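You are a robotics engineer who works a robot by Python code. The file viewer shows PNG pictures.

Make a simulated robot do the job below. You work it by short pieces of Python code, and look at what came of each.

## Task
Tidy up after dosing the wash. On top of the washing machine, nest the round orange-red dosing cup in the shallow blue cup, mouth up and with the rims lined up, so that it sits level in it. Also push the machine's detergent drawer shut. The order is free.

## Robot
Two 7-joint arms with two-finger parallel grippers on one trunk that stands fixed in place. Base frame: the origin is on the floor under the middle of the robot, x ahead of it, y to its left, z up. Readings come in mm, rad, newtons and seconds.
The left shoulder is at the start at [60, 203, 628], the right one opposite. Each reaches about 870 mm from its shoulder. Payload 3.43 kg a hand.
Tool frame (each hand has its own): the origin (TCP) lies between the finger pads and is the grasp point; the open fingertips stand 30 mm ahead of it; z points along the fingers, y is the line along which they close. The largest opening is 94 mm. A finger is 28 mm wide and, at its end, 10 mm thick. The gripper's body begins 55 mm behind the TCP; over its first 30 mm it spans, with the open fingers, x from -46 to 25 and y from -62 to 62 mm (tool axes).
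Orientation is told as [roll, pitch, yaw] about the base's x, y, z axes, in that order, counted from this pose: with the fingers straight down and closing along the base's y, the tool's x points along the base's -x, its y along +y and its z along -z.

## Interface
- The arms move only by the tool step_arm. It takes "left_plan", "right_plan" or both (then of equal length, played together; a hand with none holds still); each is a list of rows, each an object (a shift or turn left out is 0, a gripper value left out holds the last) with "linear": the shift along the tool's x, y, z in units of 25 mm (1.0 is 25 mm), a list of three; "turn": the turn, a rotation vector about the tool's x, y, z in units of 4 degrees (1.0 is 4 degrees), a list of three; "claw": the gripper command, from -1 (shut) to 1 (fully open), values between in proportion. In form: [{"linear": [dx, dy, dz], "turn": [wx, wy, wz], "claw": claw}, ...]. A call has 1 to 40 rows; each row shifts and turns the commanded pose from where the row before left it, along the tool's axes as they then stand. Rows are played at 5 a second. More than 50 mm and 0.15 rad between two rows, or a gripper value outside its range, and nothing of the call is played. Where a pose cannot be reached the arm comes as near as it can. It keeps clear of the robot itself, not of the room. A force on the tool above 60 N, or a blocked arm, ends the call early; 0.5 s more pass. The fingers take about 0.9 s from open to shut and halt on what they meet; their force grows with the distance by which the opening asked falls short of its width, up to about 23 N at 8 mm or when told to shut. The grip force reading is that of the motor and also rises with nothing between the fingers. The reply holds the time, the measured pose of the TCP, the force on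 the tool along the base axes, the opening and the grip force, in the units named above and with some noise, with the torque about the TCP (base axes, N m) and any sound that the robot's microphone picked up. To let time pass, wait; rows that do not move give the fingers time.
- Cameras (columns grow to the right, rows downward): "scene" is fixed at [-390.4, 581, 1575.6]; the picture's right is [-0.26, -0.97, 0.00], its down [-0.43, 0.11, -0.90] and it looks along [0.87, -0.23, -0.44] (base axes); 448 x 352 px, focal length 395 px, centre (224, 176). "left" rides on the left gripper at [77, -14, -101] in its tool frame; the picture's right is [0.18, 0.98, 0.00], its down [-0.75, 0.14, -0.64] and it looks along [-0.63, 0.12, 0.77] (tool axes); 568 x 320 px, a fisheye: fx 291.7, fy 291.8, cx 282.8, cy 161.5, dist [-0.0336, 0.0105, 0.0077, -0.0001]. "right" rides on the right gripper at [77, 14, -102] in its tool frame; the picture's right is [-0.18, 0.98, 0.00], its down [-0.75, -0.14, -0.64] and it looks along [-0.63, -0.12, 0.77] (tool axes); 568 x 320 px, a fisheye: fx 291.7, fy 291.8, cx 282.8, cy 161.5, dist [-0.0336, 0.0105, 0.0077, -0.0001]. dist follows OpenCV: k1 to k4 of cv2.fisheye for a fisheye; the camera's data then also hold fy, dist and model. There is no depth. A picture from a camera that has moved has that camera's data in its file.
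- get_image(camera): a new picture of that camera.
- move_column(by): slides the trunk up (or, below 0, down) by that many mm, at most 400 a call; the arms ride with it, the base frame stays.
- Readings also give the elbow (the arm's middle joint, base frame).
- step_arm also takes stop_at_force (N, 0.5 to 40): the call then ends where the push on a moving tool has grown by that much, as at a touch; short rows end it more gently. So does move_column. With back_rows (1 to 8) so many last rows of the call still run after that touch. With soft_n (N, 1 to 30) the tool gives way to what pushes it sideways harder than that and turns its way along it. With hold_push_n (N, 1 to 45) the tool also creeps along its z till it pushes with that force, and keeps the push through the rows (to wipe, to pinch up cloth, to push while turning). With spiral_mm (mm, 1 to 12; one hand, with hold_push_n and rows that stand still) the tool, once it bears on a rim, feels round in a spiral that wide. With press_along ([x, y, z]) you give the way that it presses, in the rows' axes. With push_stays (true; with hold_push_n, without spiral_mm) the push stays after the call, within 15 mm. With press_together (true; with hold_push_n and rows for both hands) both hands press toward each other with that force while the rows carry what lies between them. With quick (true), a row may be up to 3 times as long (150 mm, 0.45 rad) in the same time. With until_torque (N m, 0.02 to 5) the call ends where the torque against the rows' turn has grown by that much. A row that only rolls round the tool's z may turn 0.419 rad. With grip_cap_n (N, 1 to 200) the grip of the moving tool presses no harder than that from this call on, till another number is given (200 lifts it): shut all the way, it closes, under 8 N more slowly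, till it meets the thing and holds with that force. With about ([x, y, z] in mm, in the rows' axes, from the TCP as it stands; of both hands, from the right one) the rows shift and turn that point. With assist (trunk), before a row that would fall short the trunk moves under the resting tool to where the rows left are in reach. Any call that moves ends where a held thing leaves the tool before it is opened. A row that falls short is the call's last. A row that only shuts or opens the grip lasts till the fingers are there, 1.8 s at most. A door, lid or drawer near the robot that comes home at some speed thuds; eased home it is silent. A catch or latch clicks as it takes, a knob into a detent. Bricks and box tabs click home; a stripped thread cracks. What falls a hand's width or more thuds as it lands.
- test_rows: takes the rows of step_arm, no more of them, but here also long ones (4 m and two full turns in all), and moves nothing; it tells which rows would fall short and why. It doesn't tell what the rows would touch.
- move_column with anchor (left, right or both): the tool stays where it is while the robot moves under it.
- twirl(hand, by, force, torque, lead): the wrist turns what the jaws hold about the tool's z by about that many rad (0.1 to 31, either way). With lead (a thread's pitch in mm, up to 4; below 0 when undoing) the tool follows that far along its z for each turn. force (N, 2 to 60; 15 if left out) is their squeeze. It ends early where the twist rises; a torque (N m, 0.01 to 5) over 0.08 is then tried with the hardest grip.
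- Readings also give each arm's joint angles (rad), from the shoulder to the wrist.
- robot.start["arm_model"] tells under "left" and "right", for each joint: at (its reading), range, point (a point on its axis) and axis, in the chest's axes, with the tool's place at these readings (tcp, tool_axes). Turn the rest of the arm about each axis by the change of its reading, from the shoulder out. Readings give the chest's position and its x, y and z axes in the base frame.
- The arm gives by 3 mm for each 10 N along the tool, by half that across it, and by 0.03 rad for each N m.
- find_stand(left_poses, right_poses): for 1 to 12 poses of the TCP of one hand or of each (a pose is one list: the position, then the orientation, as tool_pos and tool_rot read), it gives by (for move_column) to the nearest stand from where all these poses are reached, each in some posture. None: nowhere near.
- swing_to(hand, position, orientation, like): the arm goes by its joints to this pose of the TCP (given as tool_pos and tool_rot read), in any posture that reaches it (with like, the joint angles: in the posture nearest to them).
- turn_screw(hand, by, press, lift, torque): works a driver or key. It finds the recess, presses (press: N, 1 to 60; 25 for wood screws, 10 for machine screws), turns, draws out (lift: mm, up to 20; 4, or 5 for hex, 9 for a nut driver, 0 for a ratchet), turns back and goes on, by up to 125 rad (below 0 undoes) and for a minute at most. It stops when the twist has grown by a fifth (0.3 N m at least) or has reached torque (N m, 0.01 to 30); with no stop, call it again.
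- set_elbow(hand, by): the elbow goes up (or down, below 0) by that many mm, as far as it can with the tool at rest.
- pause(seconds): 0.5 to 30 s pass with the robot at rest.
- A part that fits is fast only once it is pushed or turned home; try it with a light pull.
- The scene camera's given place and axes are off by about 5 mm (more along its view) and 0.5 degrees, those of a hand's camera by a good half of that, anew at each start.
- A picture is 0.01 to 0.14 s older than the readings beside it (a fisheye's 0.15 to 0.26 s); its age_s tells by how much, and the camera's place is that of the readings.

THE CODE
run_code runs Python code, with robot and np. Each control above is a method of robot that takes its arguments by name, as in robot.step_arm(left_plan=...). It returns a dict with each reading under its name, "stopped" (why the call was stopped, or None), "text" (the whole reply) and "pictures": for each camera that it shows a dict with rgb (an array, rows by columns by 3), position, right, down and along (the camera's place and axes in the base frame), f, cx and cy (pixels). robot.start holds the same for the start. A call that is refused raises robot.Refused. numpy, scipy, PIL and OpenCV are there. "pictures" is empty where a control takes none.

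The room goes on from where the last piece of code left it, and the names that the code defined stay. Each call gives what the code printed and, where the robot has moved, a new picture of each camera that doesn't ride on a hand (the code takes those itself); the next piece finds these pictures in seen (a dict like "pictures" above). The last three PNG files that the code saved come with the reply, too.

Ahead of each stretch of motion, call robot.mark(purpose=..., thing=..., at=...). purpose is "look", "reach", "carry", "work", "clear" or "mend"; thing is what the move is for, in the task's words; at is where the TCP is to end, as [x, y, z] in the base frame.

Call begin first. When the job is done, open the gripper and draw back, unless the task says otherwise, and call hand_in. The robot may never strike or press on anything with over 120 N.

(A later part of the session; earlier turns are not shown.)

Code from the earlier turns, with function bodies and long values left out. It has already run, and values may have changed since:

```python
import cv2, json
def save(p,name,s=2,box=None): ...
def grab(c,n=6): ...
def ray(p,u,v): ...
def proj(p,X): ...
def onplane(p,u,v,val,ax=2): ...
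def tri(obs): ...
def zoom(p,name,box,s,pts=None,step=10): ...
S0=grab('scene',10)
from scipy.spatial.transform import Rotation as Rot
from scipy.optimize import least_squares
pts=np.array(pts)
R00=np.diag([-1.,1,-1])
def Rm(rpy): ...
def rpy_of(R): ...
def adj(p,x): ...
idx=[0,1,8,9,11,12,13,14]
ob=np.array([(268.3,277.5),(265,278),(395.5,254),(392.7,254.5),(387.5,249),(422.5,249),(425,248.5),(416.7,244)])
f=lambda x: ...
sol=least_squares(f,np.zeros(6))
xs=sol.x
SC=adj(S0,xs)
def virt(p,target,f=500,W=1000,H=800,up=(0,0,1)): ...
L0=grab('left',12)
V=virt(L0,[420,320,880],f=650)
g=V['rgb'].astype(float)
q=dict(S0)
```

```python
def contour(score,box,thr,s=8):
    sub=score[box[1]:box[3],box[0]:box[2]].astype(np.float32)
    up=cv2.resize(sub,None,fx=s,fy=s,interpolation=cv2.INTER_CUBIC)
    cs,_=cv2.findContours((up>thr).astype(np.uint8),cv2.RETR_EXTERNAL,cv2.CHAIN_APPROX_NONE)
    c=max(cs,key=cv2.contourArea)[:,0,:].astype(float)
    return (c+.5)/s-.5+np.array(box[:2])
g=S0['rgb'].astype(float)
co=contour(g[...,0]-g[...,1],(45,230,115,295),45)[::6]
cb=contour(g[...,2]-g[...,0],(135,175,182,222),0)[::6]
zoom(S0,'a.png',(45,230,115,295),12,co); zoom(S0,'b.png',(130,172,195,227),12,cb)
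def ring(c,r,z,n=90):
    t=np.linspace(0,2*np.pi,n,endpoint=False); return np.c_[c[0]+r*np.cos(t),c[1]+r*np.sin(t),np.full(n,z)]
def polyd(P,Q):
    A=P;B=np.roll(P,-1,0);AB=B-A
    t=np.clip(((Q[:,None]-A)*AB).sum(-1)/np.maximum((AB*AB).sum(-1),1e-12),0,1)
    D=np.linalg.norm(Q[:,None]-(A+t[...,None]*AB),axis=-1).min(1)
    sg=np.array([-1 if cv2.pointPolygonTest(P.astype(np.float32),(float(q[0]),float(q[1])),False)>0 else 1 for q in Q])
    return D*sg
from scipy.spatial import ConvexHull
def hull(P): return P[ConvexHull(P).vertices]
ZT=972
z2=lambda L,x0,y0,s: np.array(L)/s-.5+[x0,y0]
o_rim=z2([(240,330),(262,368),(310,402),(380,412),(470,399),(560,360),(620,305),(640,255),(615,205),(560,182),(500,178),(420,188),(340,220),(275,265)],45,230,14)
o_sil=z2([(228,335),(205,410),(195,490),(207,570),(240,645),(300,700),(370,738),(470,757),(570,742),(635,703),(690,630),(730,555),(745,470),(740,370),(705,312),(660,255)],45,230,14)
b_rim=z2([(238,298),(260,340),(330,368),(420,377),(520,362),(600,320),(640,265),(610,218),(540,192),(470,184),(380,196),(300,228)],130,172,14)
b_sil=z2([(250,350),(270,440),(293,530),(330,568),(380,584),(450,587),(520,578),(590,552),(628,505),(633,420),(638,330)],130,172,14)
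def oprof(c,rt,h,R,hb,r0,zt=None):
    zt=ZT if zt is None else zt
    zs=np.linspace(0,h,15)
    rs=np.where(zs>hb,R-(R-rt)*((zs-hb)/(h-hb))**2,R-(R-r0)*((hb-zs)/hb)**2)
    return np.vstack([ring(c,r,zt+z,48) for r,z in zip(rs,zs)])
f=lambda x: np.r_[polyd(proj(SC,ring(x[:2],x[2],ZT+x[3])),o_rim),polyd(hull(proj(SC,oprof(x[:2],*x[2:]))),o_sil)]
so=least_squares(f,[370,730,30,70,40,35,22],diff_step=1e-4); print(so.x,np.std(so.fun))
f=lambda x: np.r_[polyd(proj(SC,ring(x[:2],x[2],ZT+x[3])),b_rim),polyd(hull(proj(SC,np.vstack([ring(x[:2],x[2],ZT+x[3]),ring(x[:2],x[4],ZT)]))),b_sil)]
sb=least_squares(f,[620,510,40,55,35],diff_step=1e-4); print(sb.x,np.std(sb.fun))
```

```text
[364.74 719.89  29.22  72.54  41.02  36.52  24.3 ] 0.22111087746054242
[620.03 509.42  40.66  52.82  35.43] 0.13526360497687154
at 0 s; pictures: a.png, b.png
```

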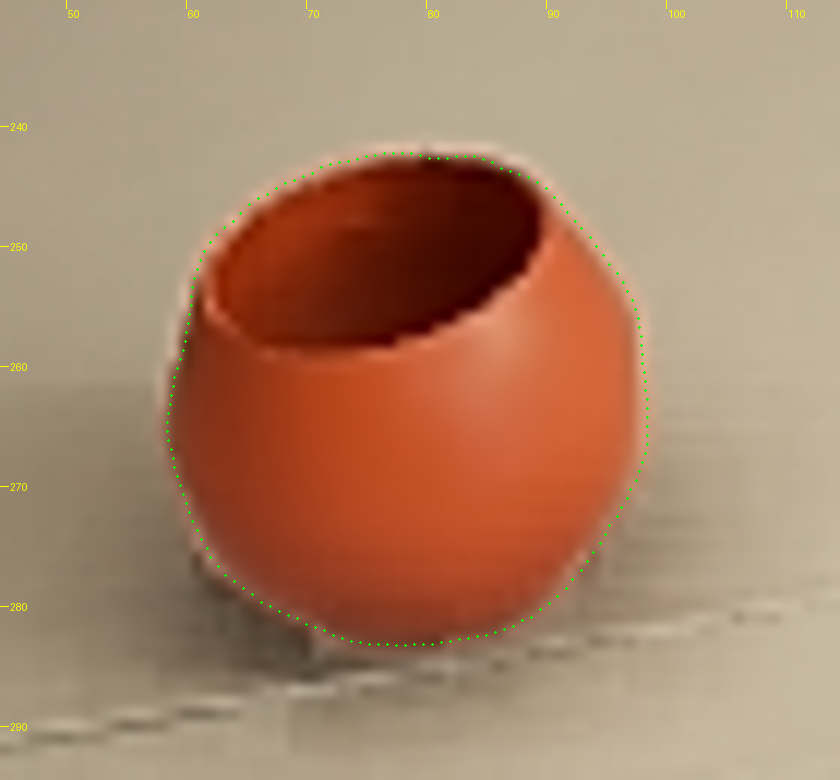

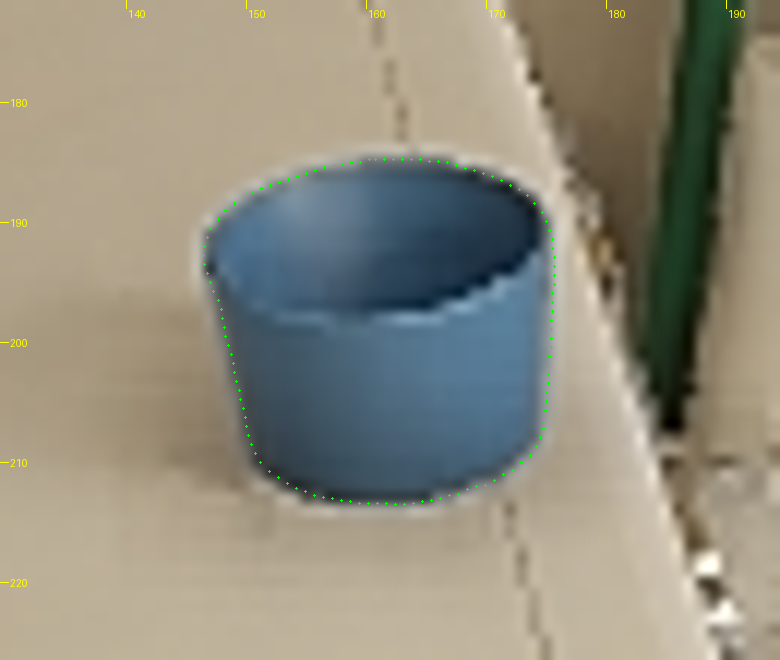

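```python
AM=robot.start['arm_model']['left']
q0=np.array(AM['at']); PT=np.array(AM['point']); AX=np.array(AM['axis']); RG=np.array(AM['range'])
def fk(q,chest=(2,0,693)):
    R=np.eye(3); t=np.zeros(3); out=[]
    for i in range(7):
        out.append(R@PT[i]+t+chest)
        Ri=Rot.from_rotvec(AX[i]/np.linalg.norm(AX[i])*(q[i]-q0[i])).as_matrix()
        t=R@(PT[i]-Ri@PT[i])+t; R=R@Ri
    return R@np.array(AM['tcp'])+t+chest, R@np.array(AM['tool_axes']).T, np.array(out)
def Rtop(psi,a):
    psi=np.radians(psi);a=np.radians(a); h=np.array([np.cos(psi),np.sin(psi),0]); u=np.array([0,0,1.])
    z=h*np.cos(a)-u*np.sin(a); x=h*np.sin(a)+u*np.cos(a)
    return np.stack([x,np.cross(z,x),z],1)
def ik(p,R,qs,w=0.5):
    f=lambda q:(lambda a:np.r_[a[0]-p,300*Rot.from_matrix(a[1]@R.T).as_rotvec(),w*(q-qs)])(fk(q))
    s=least_squares(f,np.clip(qs,RG[:,0]+.06,RG[:,1]-.06),bounds=(RG[:,0]+.05,RG[:,1]-.05)); return s.x,np.linalg.norm(s.fun[:6])
q=q0.copy()
for name,p,R in [('up',[424,202,924],R00),('mid',[412,225,935],Rtop(130,75)),('pre',[401,280,940],Rtop(85,45)),('in',[401,412,940],Rtop(85,45)),
   ('over',[370,420,1060],Rtop(85,32)),('pregr',[345,610,1055],Rtop(80,18)),('gr',[362,703,1021],Rtop(80,18)),('lift',[362,703,1090],Rtop(80,18)),('mid',[490,610,1090],Rtop(64,18)),('above',[610,498,1087],Rtop(48,18)),('set',[610,498,1049],Rtop(48,18))]:
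    q,e=ik(np.array(p,float),R,q); o=fk(q)[2]; print(name,round(e,1),q,'elbow',o[3],'fore',o[4],'wrist',o[5])
print(robot.find_stand(left_poses=[[401,412,940]+list(rpy_of(Rtop(85,45))),[362,703,1021]+list(rpy_of(Rtop(80,18))),[610,498,1087]+list(rpy_of(Rtop(48,18)))])['text'])
```

```text
up 0.0 [-0.36  0.14  0.03  1.32 -0.34  1.81  0.34] elbow [ 137.38  288.97 1019.49] fore [ 226.5   270.74 1077.25] wrist [ 423.97  201.92 1129.  ]
mid 0.0 [-1.2   0.4  -1.2   1.21 -0.19  1.96 -0.91] elbow [ 144.73  194.   1028.82] fore [ 235.78  190.62 1086.38] wrist [ 446.    184.32 1133.  ]
pre 0.0 [-1.49  0.15 -1.08  1.59 -0.95  1.84 -1.37] elbow [  97.54  256.01 1033.19] fore [ 191.33  222.24 1074.12] wrist [ 388.28  135.62 1084.98]
in 0.0 [-1.4  -0.11 -1.08  1.59 -1.22  1.82 -1.52] elbow [  88.51  344.29 1007.75] fore [ 184.5   330.64 1054.78] wrist [ 388.28  267.62 1084.98]
over 0.0 [-1.02 -0.05 -0.59  1.36 -1.48  1.96 -1.8 ] elbow [  83.84  320.95 1017.63] fore [ 165.07  308.61 1087.36] wrist [ 354.76  246.84 1168.65]
pregr 0.0 [-0.9  -0.33 -0.73  1.48 -1.82  1.52 -1.97] elbow [ 25.22 394.55 978.92] fore [ 109.38  416.16 1042.66] wrist [ 311.05  418.02 1118.37]
gr 0.0 [-1.15 -0.35 -1.16  1.33 -1.84  1.29 -2.  ] elbow [ 47.91 418.14 963.57] fore [ 128.26  462.37 1020.13] wrist [ 328.05  511.02 1084.37]
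lift 0.0 [-1.49 -0.31 -1.37  1.   -1.82  1.35 -2.24] elbow [ 88.24 409.01 969.56] fore [ 151.16  455.61 1043.6 ] wrist [ 328.05  511.02 1153.37]
mid 0.0 [-2.06 -0.4  -1.57  0.96 -1.94  1.4  -2.29] elbow [155.13 406.14 956.6 ] fore [ 226.16  434.68 1032.45] wrist [ 404.45  434.81 1153.37]
above 38.5 [-2.2  -0.46 -1.57  1.13 -1.93  1.27 -2.22] elbow [180.34 404.26 947.62] fore [ 261.91  411.3  1017.69] wrist [ 443.35  362.46 1123.06]
set 21.7 [-2.2  -0.51 -1.57  1.19 -1.99  1.31 -2.16] elbow [188.64 412.36 936.77] fore [ 274.13  415.99 1002.28] wrist [ 458.51  359.29 1098.18]
by: None
at 0 s; pictures: scene
```

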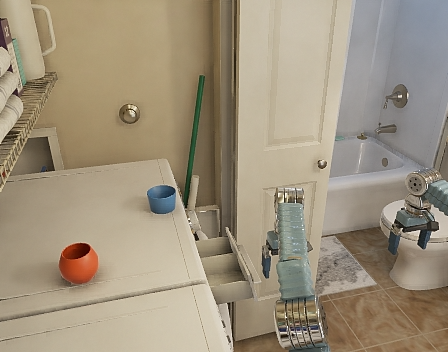

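```python
for q4 in (0.035,0.3,0.5,0.7,1.0,1.3):
    q=q0.copy(); q[3]=q4; o=fk(q)[2]; print(q4,np.linalg.norm(o[5]-o[1]))
def fs(p,R):
    return robot.find_stand(left_poses=[[float(v) for v in list(p)+list(rpy_of(R))]])['text']
print('drawer',fs([401,412,940],Rtop(85,45)))
def tcp_for(c,R,cx=-7,cz=16): return np.array(c,float)-R@np.array([cx,0,cz])
for a in (5,12,18,25):
    print('orange',a,[(psi,fs(tcp_for([365,720,1008.5],Rtop(psi,a)),Rtop(psi,a))) for psi in (40,60,70,80,90)])
    print('blue',a,[(psi,fs(tcp_for([620,509,1075],Rtop(psi,a)),Rtop(psi,a))) for psi in (10,30,40,50,60)])
```

```text
0.035 661.16174704078
0.3 663.5079719299886
0.5 657.5833759893213
0.7 645.0990821245233
1.0 614.3652043575096
1.3 569.8635832375622
drawer by: 0.0
orange 5 [(40, 'by: 0.0'), (60, 'by: 0.0'), (70, 'by: 0.0'), (80, 'by: 0.0'), (90, 'by: 0.0')]
blue 5 [(10, 'by: None'), (30, 'by: None'), (40, 'by: None'), (50, 'by: None'), (60, 'by: None')]
orange 12 [(40, 'by: 0.0'), (60, 'by: 0.0'), (70, 'by: 0.0'), (80, 'by: 0.0'), (90, 'by: 0.0')]
blue 12 [(10, 'by: None'), (30, 'by: None'), (40, 'by: None'), (50, 'by: None'), (60, 'by: None')]
orange 18 [(40, 'by: 0.0'), (60, 'by: 0.0'), (70, 'by: 0.0'), (80, 'by: 0.0'), (90, 'by: 0.0')]
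blue 18 [(10, 'by: None'), (30, 'by: None'), (40, 'by: None'), (50, 'by: None'), (60, 'by: None')]
orange 25 [(40, 'by: None'), (60, 'by: 0.0'), (70, 'by: 0.0'), (80, 'by: None'), (90, 'by: None')]
blue 25 [(10, 'by: None'), (30, 'by: None'), (40, 'by: None'), (50, 'by: None'), (60, 'by: None')]
at 0 s; pictures: scene
```

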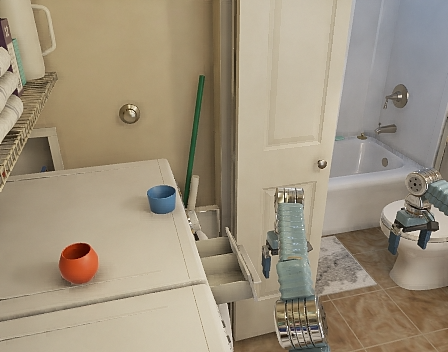

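```python
dz=np.array([0,0,66.])
for a in (8,14,20):
    print('blue',a,[(psi,fs(tcp_for([620,509,1075],Rtop(psi,a))-dz,Rtop(psi,a))) for psi in (10,30,40,50,60)])
rng=np.random.default_rng(0)
def allsol(p,R,n=60):
    S=[]
    for i in range(n):
        qs=rng.uniform(RG[:,0],RG[:,1]); q,e=ik(p,R,qs,0.2)
        if e<0.5: S.append(q)
    S.sort(key=lambda q:-fk(q)[2][3][2]); return S
for nm,c,R in [('orange',[365,720,1008.5],Rtop(78,14)),('blue',[620,509,1075],Rtop(45,14))]:
    p=tcp_for(c,R); print(nm,p,np.linalg.norm(p-205*R[:,2]-[61,203,694]))
    for q in allsol(p,R)[:22:2]:
        o=fk(q)[2]; print(q,o[3],o[4])
```

```text
blue 8 [(10, 'by: 0.0'), (30, 'by: 0.0'), (40, 'by: 0.0'), (50, 'by: 0.0'), (60, 'by: 0.0')]
blue 14 [(10, 'by: 0.0'), (30, 'by: 0.0'), (40, 'by: 0.0'), (50, 'by: 0.0'), (60, 'by: None')]
blue 20 [(10, 'by: None'), (30, 'by: None'), (40, 'by: None'), (50, 'by: None'), (60, 'by: None')]
orange [ 362.12  706.47 1019.16] 550.768436701155
[ 2.   -0.26  1.09  1.41  2.1  -0.54  1.11] [ 119.99  267.48 1027.99] [ 184.27  345.23 1065.87]
[ 2.11 -0.33  1.11  1.41 -0.86  0.47 -2.13] [ 137.98  253.95 1026.66] [ 198.25  334.72 1064.83]
[ 1.66 -0.15  0.93  1.41 -1.27  0.66 -1.93] [  92.13  293.74 1025.63] [ 162.52  365.74 1064.03]
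[ 1.48 -0.12  0.79  1.41  1.81 -0.71  1.23] [  84.58  302.32 1023.79] [ 156.68  372.39 1062.58]
[ 2.2  -0.4   1.1   1.41  2.48 -0.42  0.88] [ 155.42  242.95 1023.65] [ 211.89  326.1  1062.5 ]
[ 1.24 -0.1   0.6   1.41 -1.38  0.74 -1.9 ] [  78.19  310.23 1021.7 ] [ 151.66  378.6  1060.96]
[ 1.09 -0.09  0.47  1.41  1.73 -0.76  1.24] [  75.23  314.13 1020.54] [ 149.39  381.59 1060.05]
[ 1.07 -0.09  0.46  1.41 -1.41  0.76 -1.9 ] [  74.89  314.57 1020.4 ] [ 149.09  381.98 1059.95]
[ 1.01 -0.09  0.4   1.41  1.72 -0.77  1.24] [  73.77  316.1  1019.92] [ 148.25  383.13 1059.57]
[ 0.61 -0.08  0.05  1.41  1.68 -0.81  1.25] [  68.13  324.16 1017.18] [ 143.86  389.41 1057.43]
[ 0.39 -0.08 -0.15  1.41 -1.49  0.83 -1.89] [  65.24  328.58 1015.54] [ 141.56  392.91 1056.15]
blue [ 610.22  499.22 1085.66] 621.1583053457487
[-0.54  0.34 -0.86  0.94 -0.82  0.72 -2.42] [ 192.46  266.86 1006.7 ] [ 273.51  296.   1071.47]
[-0.51  0.33 -0.8   0.94 -0.87  0.73 -2.4 ] [ 191.26  271.19 1006.29] [ 272.47  299.75 1071.12]
[-0.71  0.48 -1.34  0.94 -0.34  0.63 -2.64] [ 208.7   229.49 1004.86] [ 287.57  263.6  1069.88]
[-0.35  0.29 -0.53  0.94 -1.03  0.78 -2.34] [ 188.01  286.54 1003.89] [ 269.65  313.05 1069.03]
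[-0.29  0.28 -0.44  0.94  2.07 -0.8   0.81] [ 187.32  291.35 1002.83] [ 269.07  317.17 1068.12]
[-0.21  0.28 -0.31  0.94 -1.14  0.83 -2.31] [ 186.63  297.74 1001.21] [ 268.46  322.77 1066.7 ]
[ 0.05  0.27  0.09  0.94  1.84 -0.9   0.86] [186.22 315.4  995.35] [ 268.12  338.02 1061.63]
[-0.73  0.65 -1.71  0.94  0.26  0.62 -2.95] [236.33 195.56 991.24] [ 311.52  234.18 1058.08]
[-0.73  0.65 -1.71  0.94  0.26  0.62 -2.95] [236.33 195.56 991.24] [ 311.52  234.18 1058.08]
[ 0.22  0.28  0.35  0.94  1.74 -0.95  0.88] [187.23 327.12 990.27] [ 269.    348.18 1057.23]
[ 0.24  0.28  0.39  0.94  1.72 -0.95  0.88] [187.44 328.64 989.54] [ 269.18  349.49 1056.59]
at 0 s; pictures: scene
```

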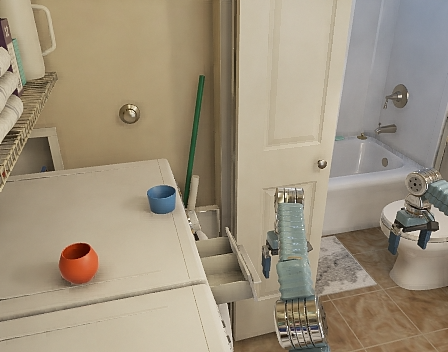

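```python
from scipy.interpolate import PchipInterpolator, CubicSpline
from scipy.spatial.transform import Slerp
ST=robot.start
def cur(): return np.array(ST['left_tool_pos'],float),Rm(ST['left_tool_rot'])
def show(r):
    global ST; ST=r
    print('stopped',r['stopped']); print('\n'.join(l for l in r['text'].split('\n') if not l.startswith('right_')))
def path(wps,start=None,vmax=30,wmax=0.13,ramp=0.25):
    p0,R0_=cur() if start is None else start
    Pp=np.array([p0]+[w[0] for w in wps],float); Rs=Rot.from_matrix([R0_]+[w[1] for w in wps])
    d=[max(np.linalg.norm(Pp[i+1]-Pp[i])/vmax,(Rs[i].inv()*Rs[i+1]).magnitude()/wmax,1e-3) for i in range(len(wps))]
    s=np.r_[0,np.cumsum(d)]; n=max(2,int(np.ceil(s[-1]/(1-ramp))))
    tt=(np.arange(n)+.5)/n; v=np.minimum(1,np.minimum(tt,1-tt)/ramp) if ramp>0 else np.ones(n)
    u=np.clip(np.cumsum(v)/v.sum()*s[-1],0,s[-1])
    return [(p0,R0_)]+list(zip(PchipInterpolator(s,Pp)(u),Slerp(s,Rs)(u).as_matrix()))
def rows_of(poses,claw=None):
    rows=[]
    for (pa,Ra),(pb,Rb) in zip(poses[:-1],poses[1:]):
        rows.append({'linear':[float(v) for v in Ra.T@(pb-pa)/25],'turn':[float(v) for v in np.degrees(Rot.from_matrix(Ra.T@Rb).as_rotvec())/4]})
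    for k,c in (claw or {}).items(): rows[k]['claw']=float(c)
    return rows
Rd=Rtop(75,35); pre=np.array([394,272,936.])
robot.mark(purpose='reach',thing='detergent drawer',at=pre.tolist())
show(robot.move_column(by=66))
ps=path([(pre,Rd)]); rows=rows_of(ps,{0:-1}); print(len(rows))
t=robot.test_rows(left_plan=rows); print(t['text'],[k for k in t])
```

```text
stopped None
t: 1.4
left_tool_pos: [425.5, 202.4, 922.0]
left_tool_rot: [-0.001, 0.002, 0.001]
left_force: [-0.7, 0.1, 0.2]
left_torque: [0.04, -0.03, -0.01]
left_opening: 93.7
left_grip_force: 0.1
left_joint angles: [-0.358, 0.134, 0.038, 1.319, -0.337, 1.813, 0.333]
left_elbow: [136.1, 291.3, 1019.4]
trunk travel left (down, up): [-249.0, 1.0]
chest position: [2.1, 0.7, 692.7]
chest axes: [[1.0, 0.0, -0.0019], [0.0, 1.0, -0.0001], [0.0019, 0.0001, 1.0]]
21
every row is in reach ['stopped', 'text', 'every row is in reach', 'pictures']
at 1 s; pictures: scene
```

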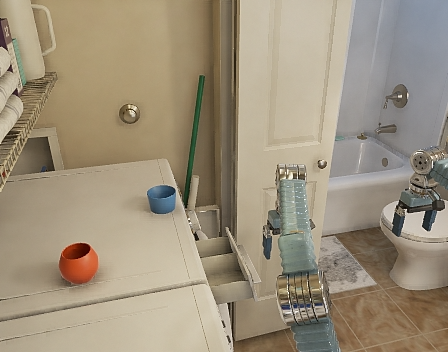

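```python
L1=grab('left',4); S1=grab('scene',6)
show(robot.step_arm(left_plan=rows))
L2=grab('left',4); S2=grab('scene',6); ST2=ST
save(L1,'a.png',2); save(L2,'b.png',2); zoom(S2,'c.png',(170,150,400,352),4.5,step=20)
```

```text
stopped None
t: 6.8
left_tool_pos: [392.7, 273.7, 937.2]
left_tool_rot: [0.0, 0.961, -1.833]
left_force: [1.3, 0.4, 0.2]
left_torque: [0.0, 0.01, 0.04]
left_opening: 0.1
left_grip_force: 16.3
left_joint angles: [-0.895, 0.005, -0.264, 1.789, -1.199, 1.89, -1.321]
left_elbow: [90.8, 299.1, 1025.5]
left joints allow a turn about the tool's z of: [1.571, -4.189]
trunk travel left (down, up): [-249.0, 1.0]
chest position: [1.9, 0.6, 692.5]
chest axes: [[1.0, 0.0, -0.0016], [0.0, 1.0, -0.0001], [0.0016, 0.0001, 1.0]]
at 7 s; pictures: scene, a.png, b.png, c.png
```

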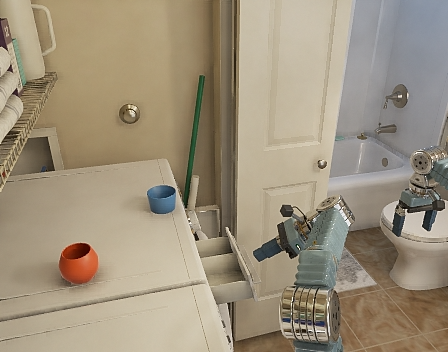

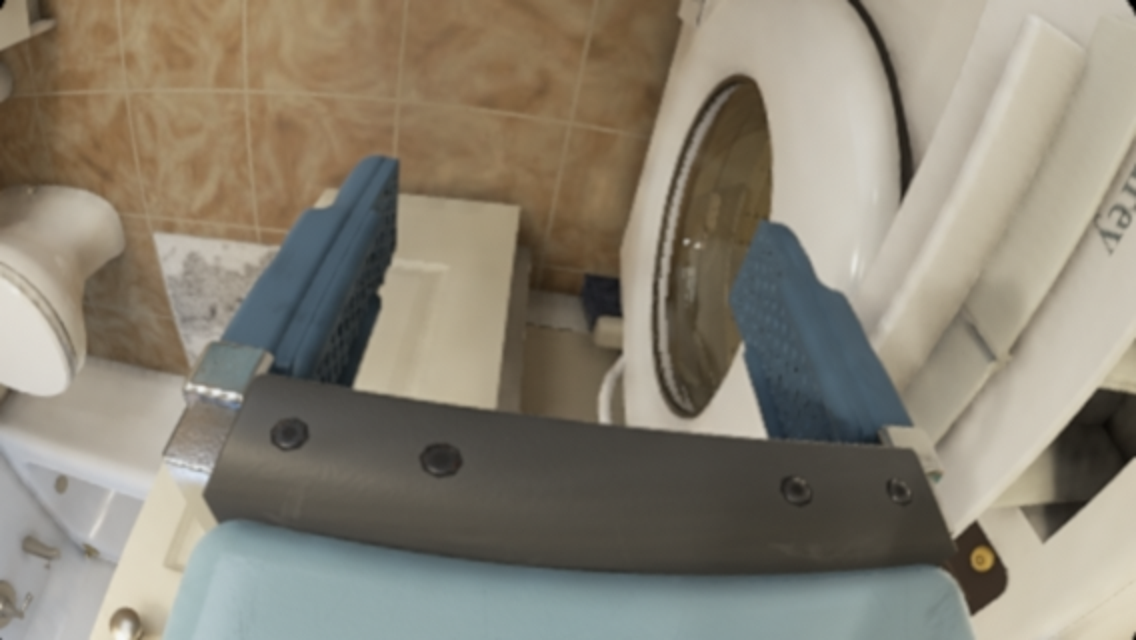

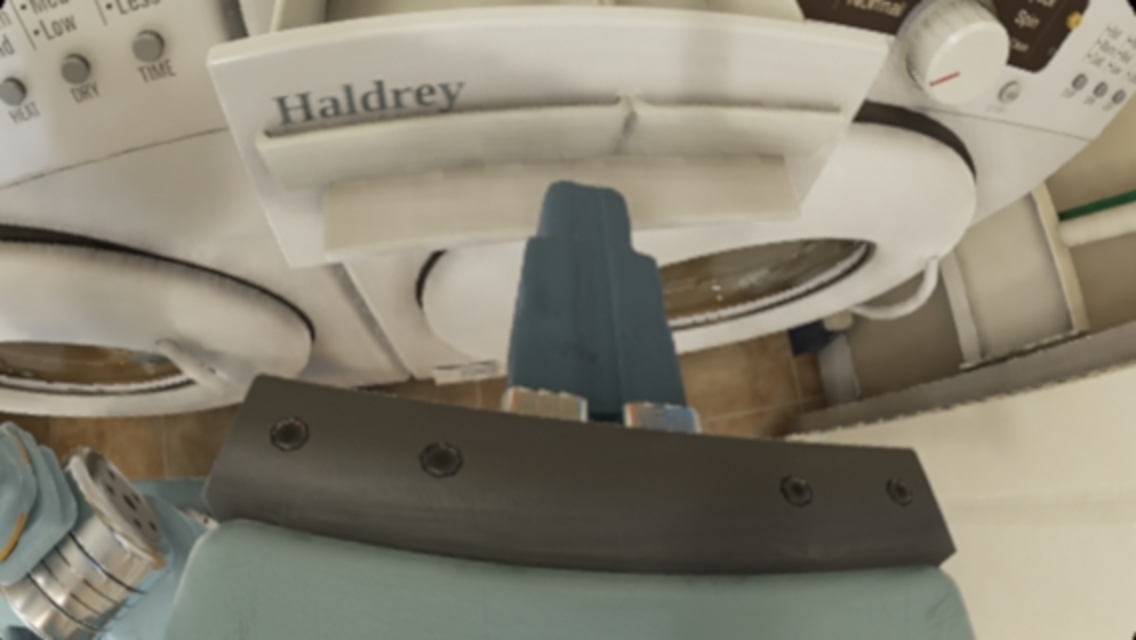

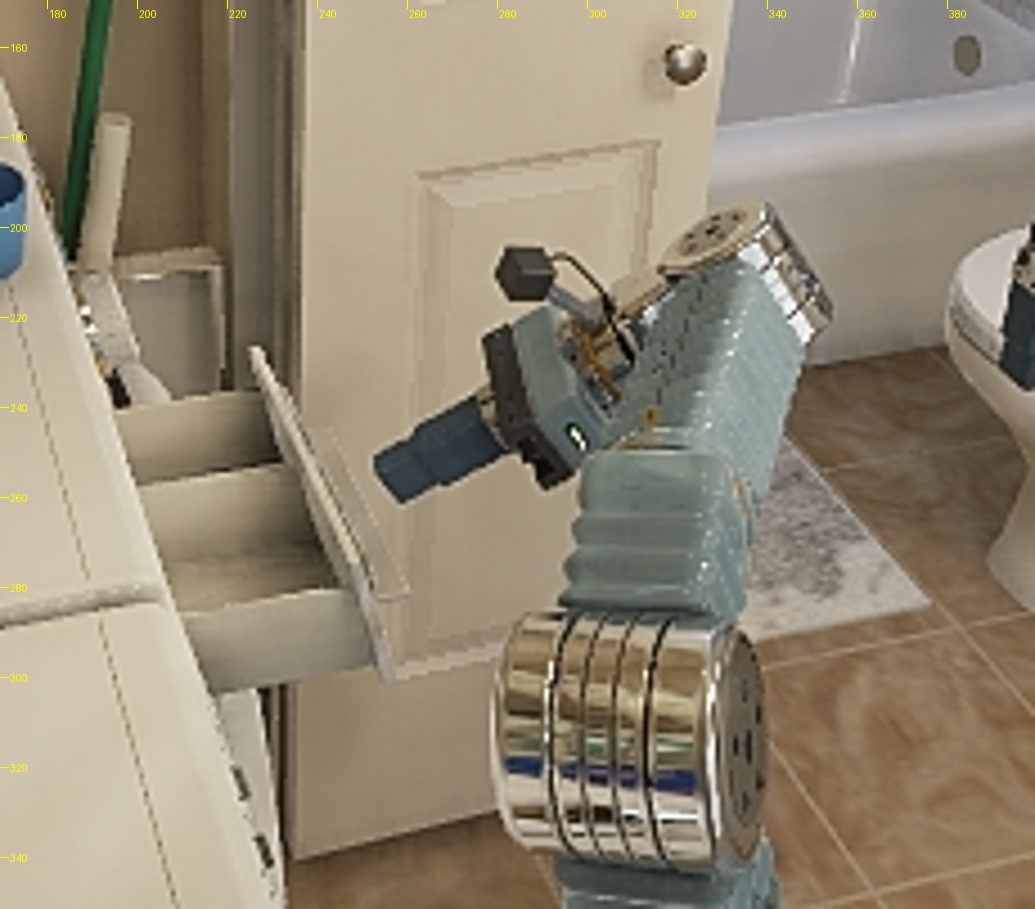

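```python
def adjh(p,x):
    B=np.stack([p['right'],p['down'],p['along']],1); q=dict(p); Bn=B@Rot.from_rotvec(x[:3]).as_matrix()
    q['right'],q['down'],q['along']=Bn.T; q['position']=p['position']+B@x[3:6]; return q
h=lambda u,v:(u/2-.5,v/2-.5)
feat={'ptn':[(L2,h(209,61)),('S',(249.3,274))],'ptf':[(L2,h(890,43)),('S',(227,227))],
 'lipn':[(L2,h(326,254)),(L1,h(1031,17)),('S',(260.5,281))],'lipf':[(L2,h(799,214)),('S',(242,244.6))],
 'lipi':[(L2,h(325,186)),(L1,h(1085,48))],'pbn':[(L2,h(290,266)),('S',(257,300))],
 'seam':[(L2,h(630,102)),(L1,h(1001,360)),(L0,(550,271.5))],
 'door':[(L0,(258,110.5)),(L1,h(520,206))]}
names=list(feat)
X0=np.array([tri([((SC if isinstance(p,str) else p),*uv) for p,uv in feat[n]])[0] for n in names])
tipsL=np.array([[409.9,249.05,827],[437.9,249.05,827],[409.9,155.35,827]]); tipsL_uv=np.array([(379.5,109.3),(364.3,148.5),(198.8,79)])
p2,R2=cur(); tips2=np.array([p2+R2@np.array(v) for v in [(14,-10,30),(-14,-10,30)]]); print(tips2,proj(SC,tips2))
def res(x):
    s=adj(S0,x[:6]); X=x[12:].reshape(-1,3); r=[]
    for n,Xi in zip(names,X):
        for p,uv in feat[n]:
            r+=list((proj(s,Xi)[0]-uv)/.6 if isinstance(p,str) else (proj(adjh(p,x[6:12]),Xi)[0]-uv)/1.5)
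    return np.r_[r,((proj(s,pts[idx])-ob)/0.8).ravel(),((proj(adjh(L0,x[6:12]),tipsL)-tipsL_uv)/1.5).ravel(),x[:3]/.008,x[3:6]/5,x[6:9]/.005,x[9:12]/3]
sol=least_squares(res,np.r_[xs,np.zeros(6),X0.ravel()],x_scale='jac'); xs=sol.x[:6]; xh=sol.x[6:12]
print(np.degrees(xs[:3]),xs[3:],np.degrees(xh[:3]),xh[3:],np.abs(sol.fun).max())
for n,X in zip(names,sol.x[12:].reshape(-1,3)): print(n,X)
SC=adj(S0,xs)
```

```text
[[391.49 307.79 931.5 ]
 [387.34 292.3  908.54]] [[251.68 254.53]
 [257.59 261.62]]
[0.42 0.21 0.34] [ 0.05  1.73 -1.61] [-0.12 -0.29  0.1 ] [-0.71 -0.37  0.19] 1.8135670667968593
ptn [305.92 345.85 948.46]
ptf [508.17 345.5  951.17]
lipn [328.61 306.87 895.8 ]
lipf [486.46 307.24 897.26]
lipi [326.71 334.39 891.97]
pbn [305.67 321.42 859.46]
seam [422.86 336.03 921.76]
door [867.68 190.44  70.95]
at 7 s; pictures: none, as the robot has not moved
```

```python
p,R=cur()
robot.mark(purpose='work',thing='detergent drawer',at=[403,p[1]+140,937])
poses=[(p,R)]+[(p+np.array([10*min(1,k/5),5*k,0]),R) for k in range(1,32)]
rows=rows_of(poses); print(robot.test_rows(left_plan=rows)['text'])
show(robot.step_arm(left_plan=rows,stop_at_force=16))
L3=grab('left',4); S3=grab('scene',6); ST3=ST
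save(L3,'b.png',2); zoom(S3,'c.png',(130,150,360,352),4.5,step=20)
```

```text
every row is in reach
stopped stopped in row 29 (left hand): the force on the tool changed by as much as was asked; the commanded pose now lies on the row's line, as far along as the tool got
t: 13.1
left_tool_pos: [403.0, 403.0, 939.4]
left_tool_rot: [0.003, 0.963, -1.832]
left_force: [0.8, -2.5, 1.8]
left_torque: [0.04, -0.01, -0.02]
left_opening: 0.1
left_grip_force: 16.8
left_joint angles: [-0.733, -0.141, -0.384, 1.785, -1.344, 1.674, -1.545]
left_elbow: [58.0, 338.6, 1010.2]
left joints allow a turn about the tool's z of: [1.396, -4.538]
trunk travel left (down, up): [-249.0, 1.0]
chest position: [1.9, 0.6, 692.5]
chest axes: [[1.0, 0.0002, -0.0016], [-0.0002, 1.0, 0.0001], [0.0016, -0.0001, 1.0]]
heard: click
stopped in row 29 (left hand): the force on the tool changed by as much as was asked; the commanded pose now lies on the row's line, as far along as the tool got
at 13 s; pictures: scene, b.png, c.png
```

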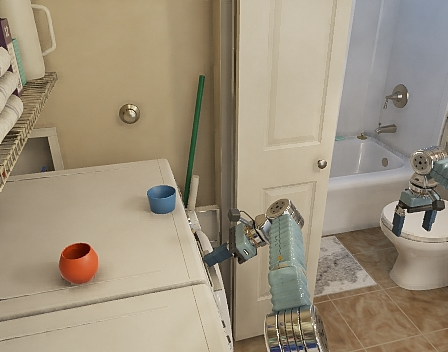

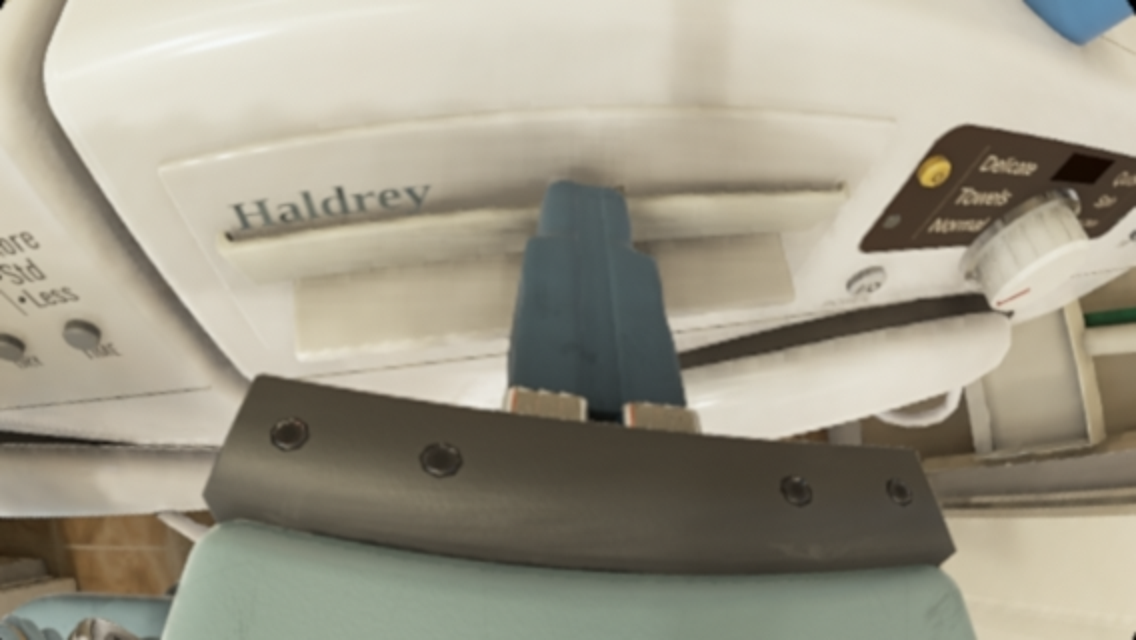

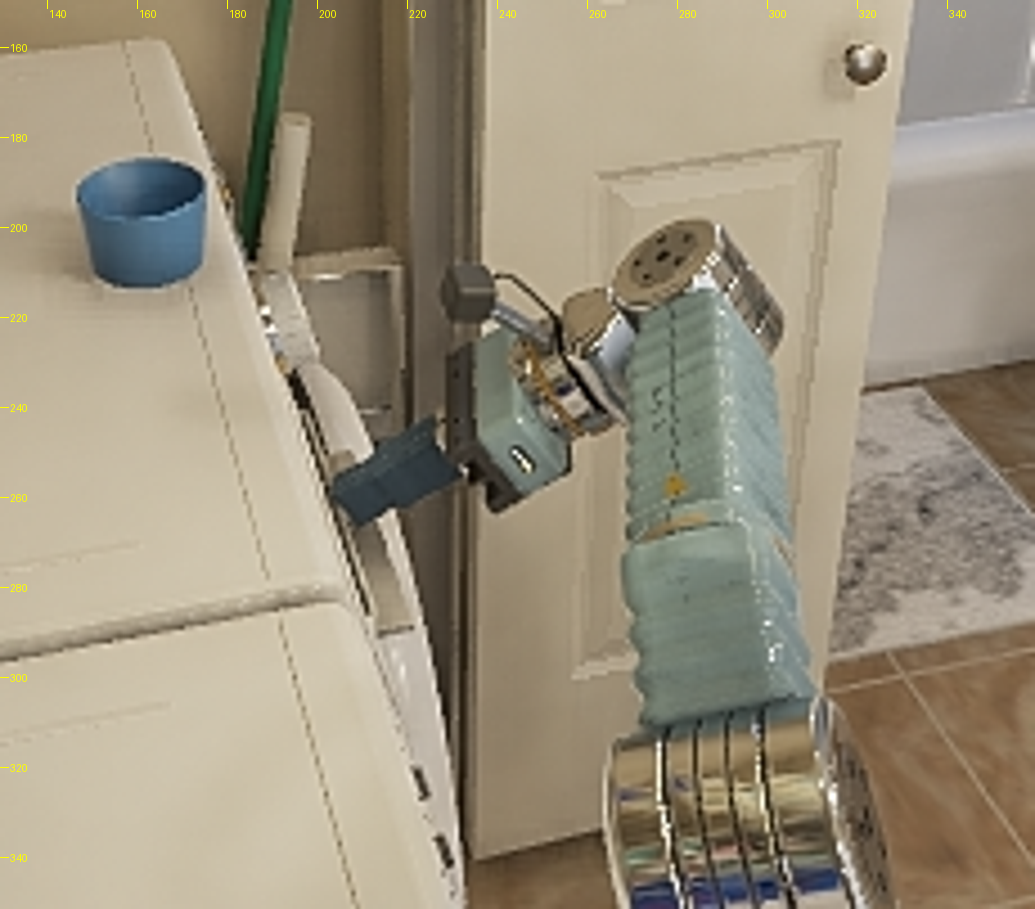

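```python
def sim(poses,q,every=3,W=np.ones(7)):
    for i,(p,R) in enumerate(poses):
        q,e=ik(p,R,q,0.5*W)
        if i%every==0 or i==len(poses)-1: o=fk(q)[2]; print(i,p,round(e,1),q,'el',o[3],'fo',o[4])
    return q
sim(poses[:27],np.array(ST2['left_joint angles']),26)
print()
Rg=Rtop(70,15)
w1=[(np.array([400,384,968.]),Rtop(75,33)),(np.array([388,398,1035.]),Rtop(73,26)),(np.array([360,490,1060.]),Rtop(70,19))]
ps=path(w1+[(np.array([328,612,1050.]),Rg),(tcp_for([365,720,1008.5],Rg),Rg)])
sim(ps,np.array(ST['left_joint angles']))
print(robot.test_rows(left_plan=rows_of(ps))['text'])
```

```text
0 [392.7 273.7 937.2] 0.0 [-0.89  0.01 -0.27  1.79 -1.2   1.88 -1.32] el [  91.96  297.7  1024.54] fo [ 178.75  243.31 1058.02]
26 [402.7 403.7 937.2] 0.0 [-0.76 -0.14 -0.42  1.79 -1.35  1.67 -1.54] el [  59.26  340.83 1010.5 ] fo [ 157.84  318.05 1047.61]

0 [403.  403.  939.4] 0.0 [-0.73 -0.14 -0.39  1.79 -1.34  1.67 -1.54] el [  59.    339.27 1011.17] fo [ 157.46  316.67 1048.7 ]
3 [400.89 385.59 960.72] 0.0 [-0.76 -0.12 -0.35  1.74 -1.35  1.74 -1.56] el [  64.3   333.4  1013.63] fo [ 159.54  306.08 1056.  ]
6 [ 388.52  397.21 1033.87] 0.0 [-0.78 -0.14 -0.29  1.61 -1.51  1.8  -1.74] el [  59.07  335.8  1012.65] fo [ 145.77  309.52 1070.99]
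9 [ 364.16  474.9  1059.27] 0.0 [-0.74 -0.29 -0.33  1.64 -1.66  1.66 -1.89] el [ 20.62 368.27 994.38] fo [ 106.13  356.61 1058.91]
12 [ 337.1   559.83 1056.19] 0.0 [-0.7  -0.42 -0.43  1.65 -1.76  1.48 -1.99] el [-14.53 393.2  972.  ] fo [  70.58  401.33 1037.6 ]
15 [ 331.48  642.13 1043.73] 0.0 [-0.72 -0.46 -0.63  1.58 -1.81  1.26 -2.05] el [-20.53 405.81 961.17] fo [  62.24  436.42 1023.01]
18 [ 354.08  696.95 1023.85] 0.0 [-0.82 -0.39 -0.91  1.46 -1.79  1.08 -2.04] el [  5.48 408.45 965.76] fo [  86.19  455.04 1019.87]
20 [ 360.33  707.18 1019.4 ] 0.0 [-0.85 -0.37 -0.98  1.43 -1.77  1.04 -2.04] el [ 13.38 408.37 967.31] fo [  93.46  457.95 1019.67]
every row is in reach
at 13 s; pictures: scene
```

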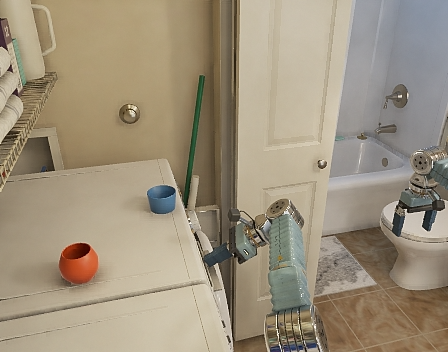

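```python
w1=[(np.array([400,384,968.]),Rtop(75,33)),(np.array([392,392,1030.]),Rtop(73,27)),(np.array([378,440,1066.]),Rtop(71,21))]
ps1=path(w1); qa=sim(ps1,np.array(ST['left_joint angles']),20)
Rg=Rtop(68,15); Rb=Rtop(42,15)
pg=tcp_for([365,720,1008.5],Rg); ppre=pg-np.array([np.cos(np.radians(68)),np.sin(np.radians(68)),0])*85+[0,0,38]
for j1 in (0.3,0.8):
    print('---',j1)
    qb,e=ik(ppre,Rg,np.array([j1,-0.3,j1-0.4,1.6,-1.4,1.0,-2.0]),0.5*np.array([5,1,1,1,1,1,1])); print(qb,e)
    for t in np.linspace(0,1,6):
        p,R,o=fk(qa+(qb-qa)*t); print(p,R[:,2],o[3],o[4])
    ps=path([(pg,Rg),(pg+[0,0,60],Rg),(tcp_for([620,509,1075],Rb),Rb),(tcp_for([620,509,1035],Rb),Rb)],start=(ppre,Rg))
    sim(ps,qb,4)
```

```text
0 [403.  403.  939.4] 0.0 [-0.73 -0.14 -0.39  1.79 -1.34  1.67 -1.54] el [  59.    339.27 1011.17] fo [ 157.46  316.67 1048.7 ]
8 [ 378.  440. 1066.] 0.0 [-0.76 -0.21 -0.3   1.58 -1.63  1.72 -1.87] el [  41.48  351.3  1005.13] fo [ 125.78  333.39 1069.83]
--- 0.3
[ 0.3  -0.33 -0.07  1.57 -1.38  0.85 -2.09] 0.0002758941299138413
[ 378.  440. 1066.] [ 0.3   0.88 -0.36] [  41.48  351.3  1005.13] [ 125.78  333.39 1069.83]
[ 382.02  484.28 1055.62] [ 0.32  0.87 -0.37] [  27.29  349.24 1004.9 ] [ 115.29  346.26 1067.02]
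[ 377.78  526.38 1048.92] [ 0.33  0.87 -0.36] [  13.33  342.77 1006.06] [ 102.38  354.72 1065.56]
[ 366.44  565.12 1046.76] [ 0.34  0.87 -0.35] [   0.95  331.95 1008.59] [  88.5   358.4  1065.57]
[ 349.35  599.47 1049.57] [ 0.36  0.88 -0.31] [  -8.57  317.2  1012.32] [  75.18  357.29 1067.02]
[ 328.05  628.54 1057.4 ] [ 0.36  0.9  -0.26] [ -14.03  299.26 1016.99] [  63.88  351.79 1069.75]
0 [ 328.05  628.54 1057.4 ] 0.0 [ 0.3  -0.33 -0.07  1.57 -1.38  0.85 -2.09] el [ -14.03  299.26 1016.99] fo [  63.88  351.79 1069.75]
4 [ 347.11  675.72 1027.12] 0.0 [ 0.33 -0.23 -0.18  1.53 -1.39  0.7  -2.04] el [  16.66  312.58 1018.39] fo [  92.32  376.12 1061.41]
8 [ 359.89  707.35 1075.26] 0.0 [ 0.3  -0.1  -0.25  1.21 -1.13  0.73 -2.34] el [  59.35  329.66 1015.14] fo [ 122.07  394.53 1074.06]
12 [ 422.25  655.59 1083.45] 0.0 [ 0.22 -0.07 -0.17  1.2  -1.14  0.75 -2.36] el [  71.35  329.17 1015.17] fo [ 141.61  383.28 1076.39]
16 [ 549.53  549.95 1085.47] 0.0 [ 0.06  0.13 -0.03  1.07 -1.25  0.87 -2.27] el [ 142.05  323.51 1007.14] fo [ 223.    354.4  1071.21]
20 [ 609.86  499.87 1085.78] 0.0 [ 0.03  0.25  0.04  0.94 -1.19  0.85 -2.36] el [181.72 315.71 997.07] fo [ 262.45  340.48 1064.01]
24 [ 609.86  499.87 1045.9 ] 0.0 [ 0.04  0.19 -0.    1.15 -1.29  0.77 -2.18] el [ 162.44  319.52 1002.66] fo [ 252.92  343.   1056.27]
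--- 0.8
[ 0.79 -0.34  0.22  1.57 -1.17  0.69 -2.16] 0.001109227907105386
[ 378.  440. 1066.] [ 0.3   0.88 -0.36] [  41.48  351.3  1005.13] [ 125.78  333.39 1069.83]
[ 380.22  488.74 1050.99] [ 0.32  0.86 -0.39] [  23.08  344.44 1006.64] [ 111.53  344.56 1068.2 ]
[ 373.14  532.33 1042.56] [ 0.33  0.86 -0.39] [   7.66  329.8  1010.66] [  96.5  347.6 1069. ]
[ 360.11  570.01 1041.4 ] [ 0.35  0.86 -0.37] [  -1.5   308.65 1016.71] [  84.42  343.04 1071.91]
[ 344.21  601.83 1046.91] [ 0.36  0.87 -0.33] [  -1.77  283.42 1023.88] [  78.53  332.79 1076.11]
[ 328.05  628.54 1057.4 ] [ 0.36  0.9  -0.26] [   8.45  257.42 1030.91] [  81.    319.91 1080.35]
0 [ 328.05  628.54 1057.4 ] 0.0 [ 0.79 -0.34  0.22  1.57 -1.17  0.69 -2.16] el [   8.45  257.42 1030.91] fo [  80.99  319.91 1080.35]
4 [ 347.11  675.72 1027.12] 0.0 [ 0.84 -0.23  0.18  1.53 -1.22  0.58 -2.1 ] el [  35.7   285.33 1028.35] fo [ 106.9   355.25 1069.04]
8 [ 359.89  707.35 1075.26] 0.0 [ 0.79 -0.1   0.17  1.21 -1.04  0.68 -2.37] el [  66.77  319.2  1019.03] fo [ 128.06  386.08 1077.2 ]
12 [ 422.25  655.59 1083.45] 0.0 [ 0.71 -0.07  0.27  1.2  -1.07  0.72 -2.38] el [  75.14  321.1  1018.08] fo [ 144.67  376.75 1078.75]
16 [ 549.53  549.95 1085.47] 0.0 [ 0.45  0.15  0.46  1.07 -1.36  0.93 -2.25] el [ 141.38  337.79 1001.42] fo [ 222.44  366.32 1066.44]
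20 [ 609.86  499.87 1085.78] 0.0 [ 0.35  0.28  0.52  0.94 -1.39  0.94 -2.33] el [183.55 336.59 987.68] fo [ 264.05  358.59 1055.87]
24 [ 609.86  499.87 1045.9 ] 0.0 [ 0.4   0.21  0.48  1.15 -1.43  0.85 -2.16] el [162.72 339.36 994.31] fo [ 253.16  359.22 1049.44]
at 13 s; pictures: none, as the robot has not moved
```

```python
robot.mark(purpose='clear',thing='detergent drawer',at=[378,440,1066])
rows=rows_of(ps1,{3:1}); show(robot.step_arm(left_plan=rows))
L4=grab('left',5); S4=grab('scene',6); ST4=ST
save(L4,'b.png',2); zoom(S4,'c.png',(40,120,330,352),4,step=20)
```

```text
stopped None
t: 16.0
left_tool_pos: [377.9, 441.5, 1065.2]
left_tool_rot: [0.008, 1.2, -1.894]
left_force: [-0.4, 0.7, 0.3]
left_torque: [-0.03, 0.02, 0.02]
left_opening: 93.6
left_grip_force: 0.0
left_joint angles: [-0.731, -0.206, -0.272, 1.578, -1.618, 1.723, -1.868]
left_elbow: [40.4, 350.9, 1004.6]
left joints allow a turn about the tool's z of: [1.047, -4.887]
trunk travel left (down, up): [-249.0, 1.0]
chest position: [1.9, 0.9, 692.5]
chest axes: [[1.0, 0.0, -0.0015], [0.0, 1.0, -0.0004], [0.0015, 0.0004, 1.0]]
at 16 s; pictures: scene, b.png, c.png
```

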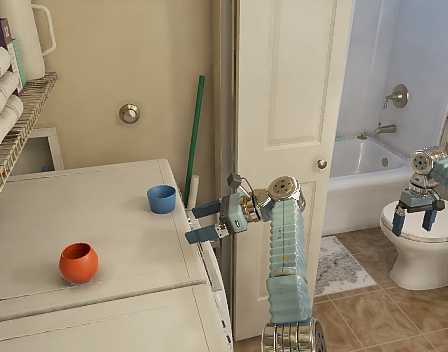

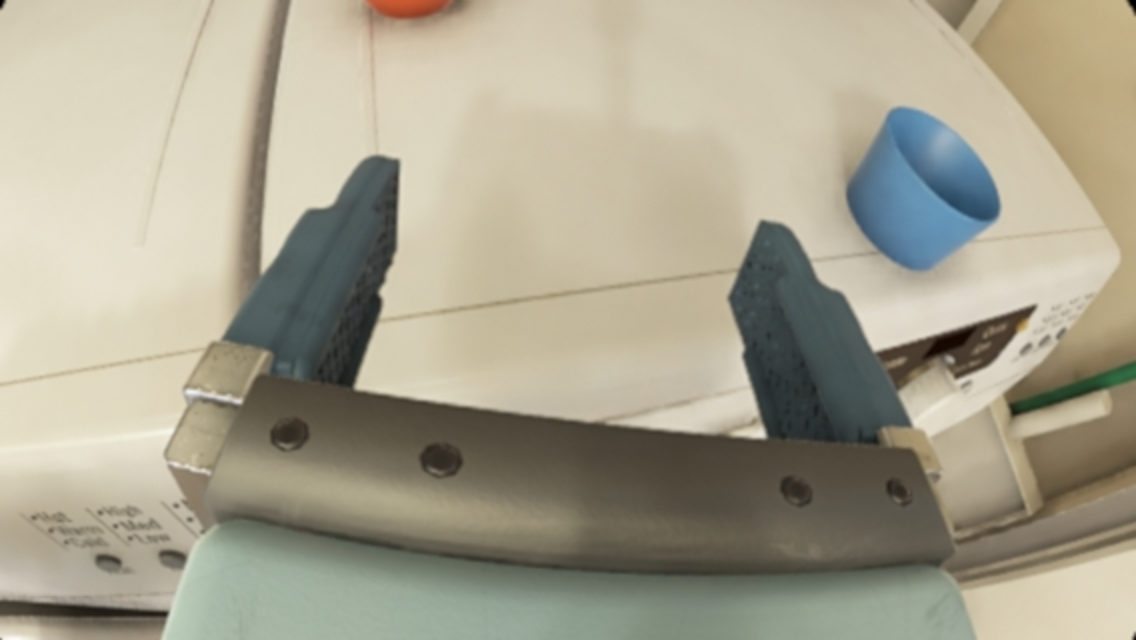

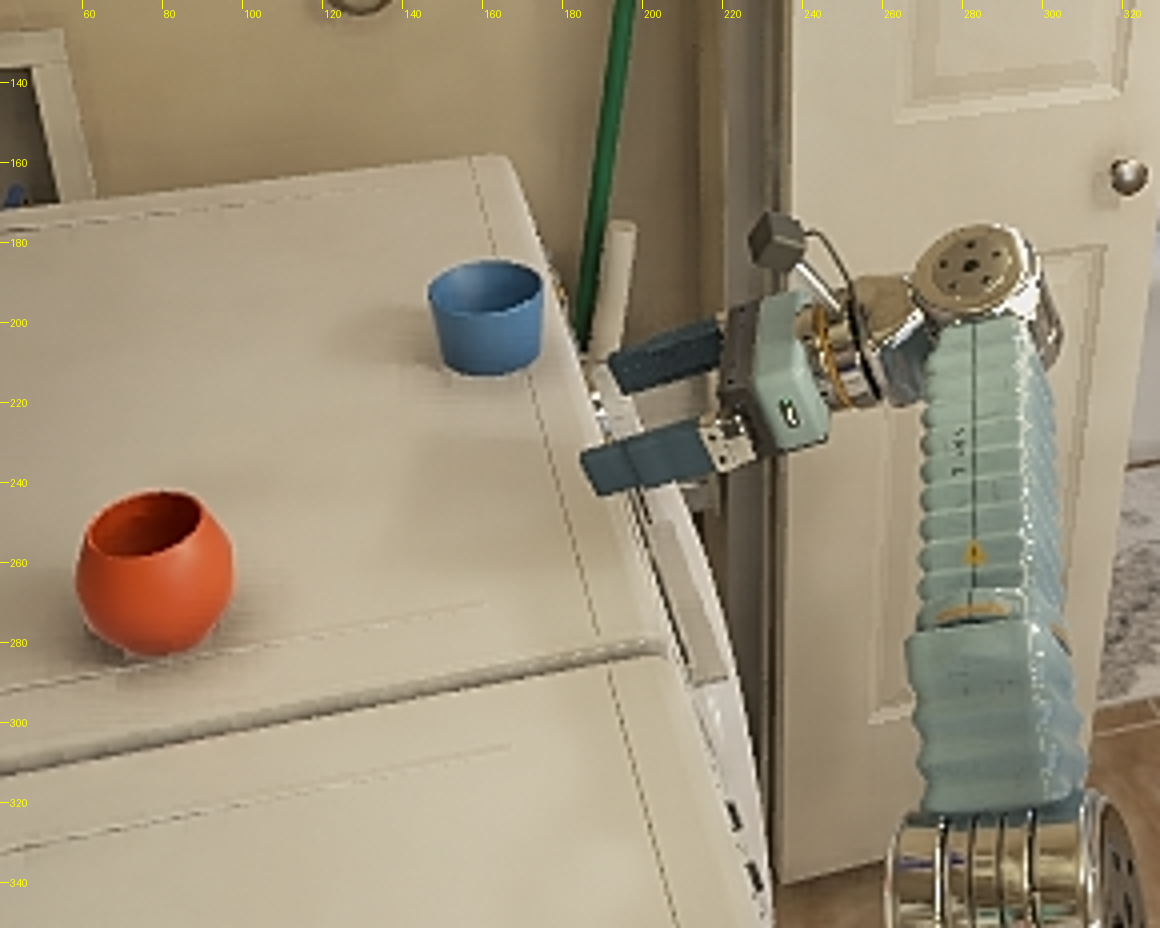

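```python
H4=adjh(L4,xh)
b=sb.x
zoom(L4,'a.png',(410,40,515,145),9,proj(H4,np.vstack([ring(b[:2],b[2],ZT+b[3]),ring(b[:2],b[4],ZT)])))
zoom(L4,'b.png',(160,0,250,40),9,hull(proj(H4,oprof(so.x[:2],*so.x[2:]))))
```

```text
at 16 s; pictures: a.png, b.png
```

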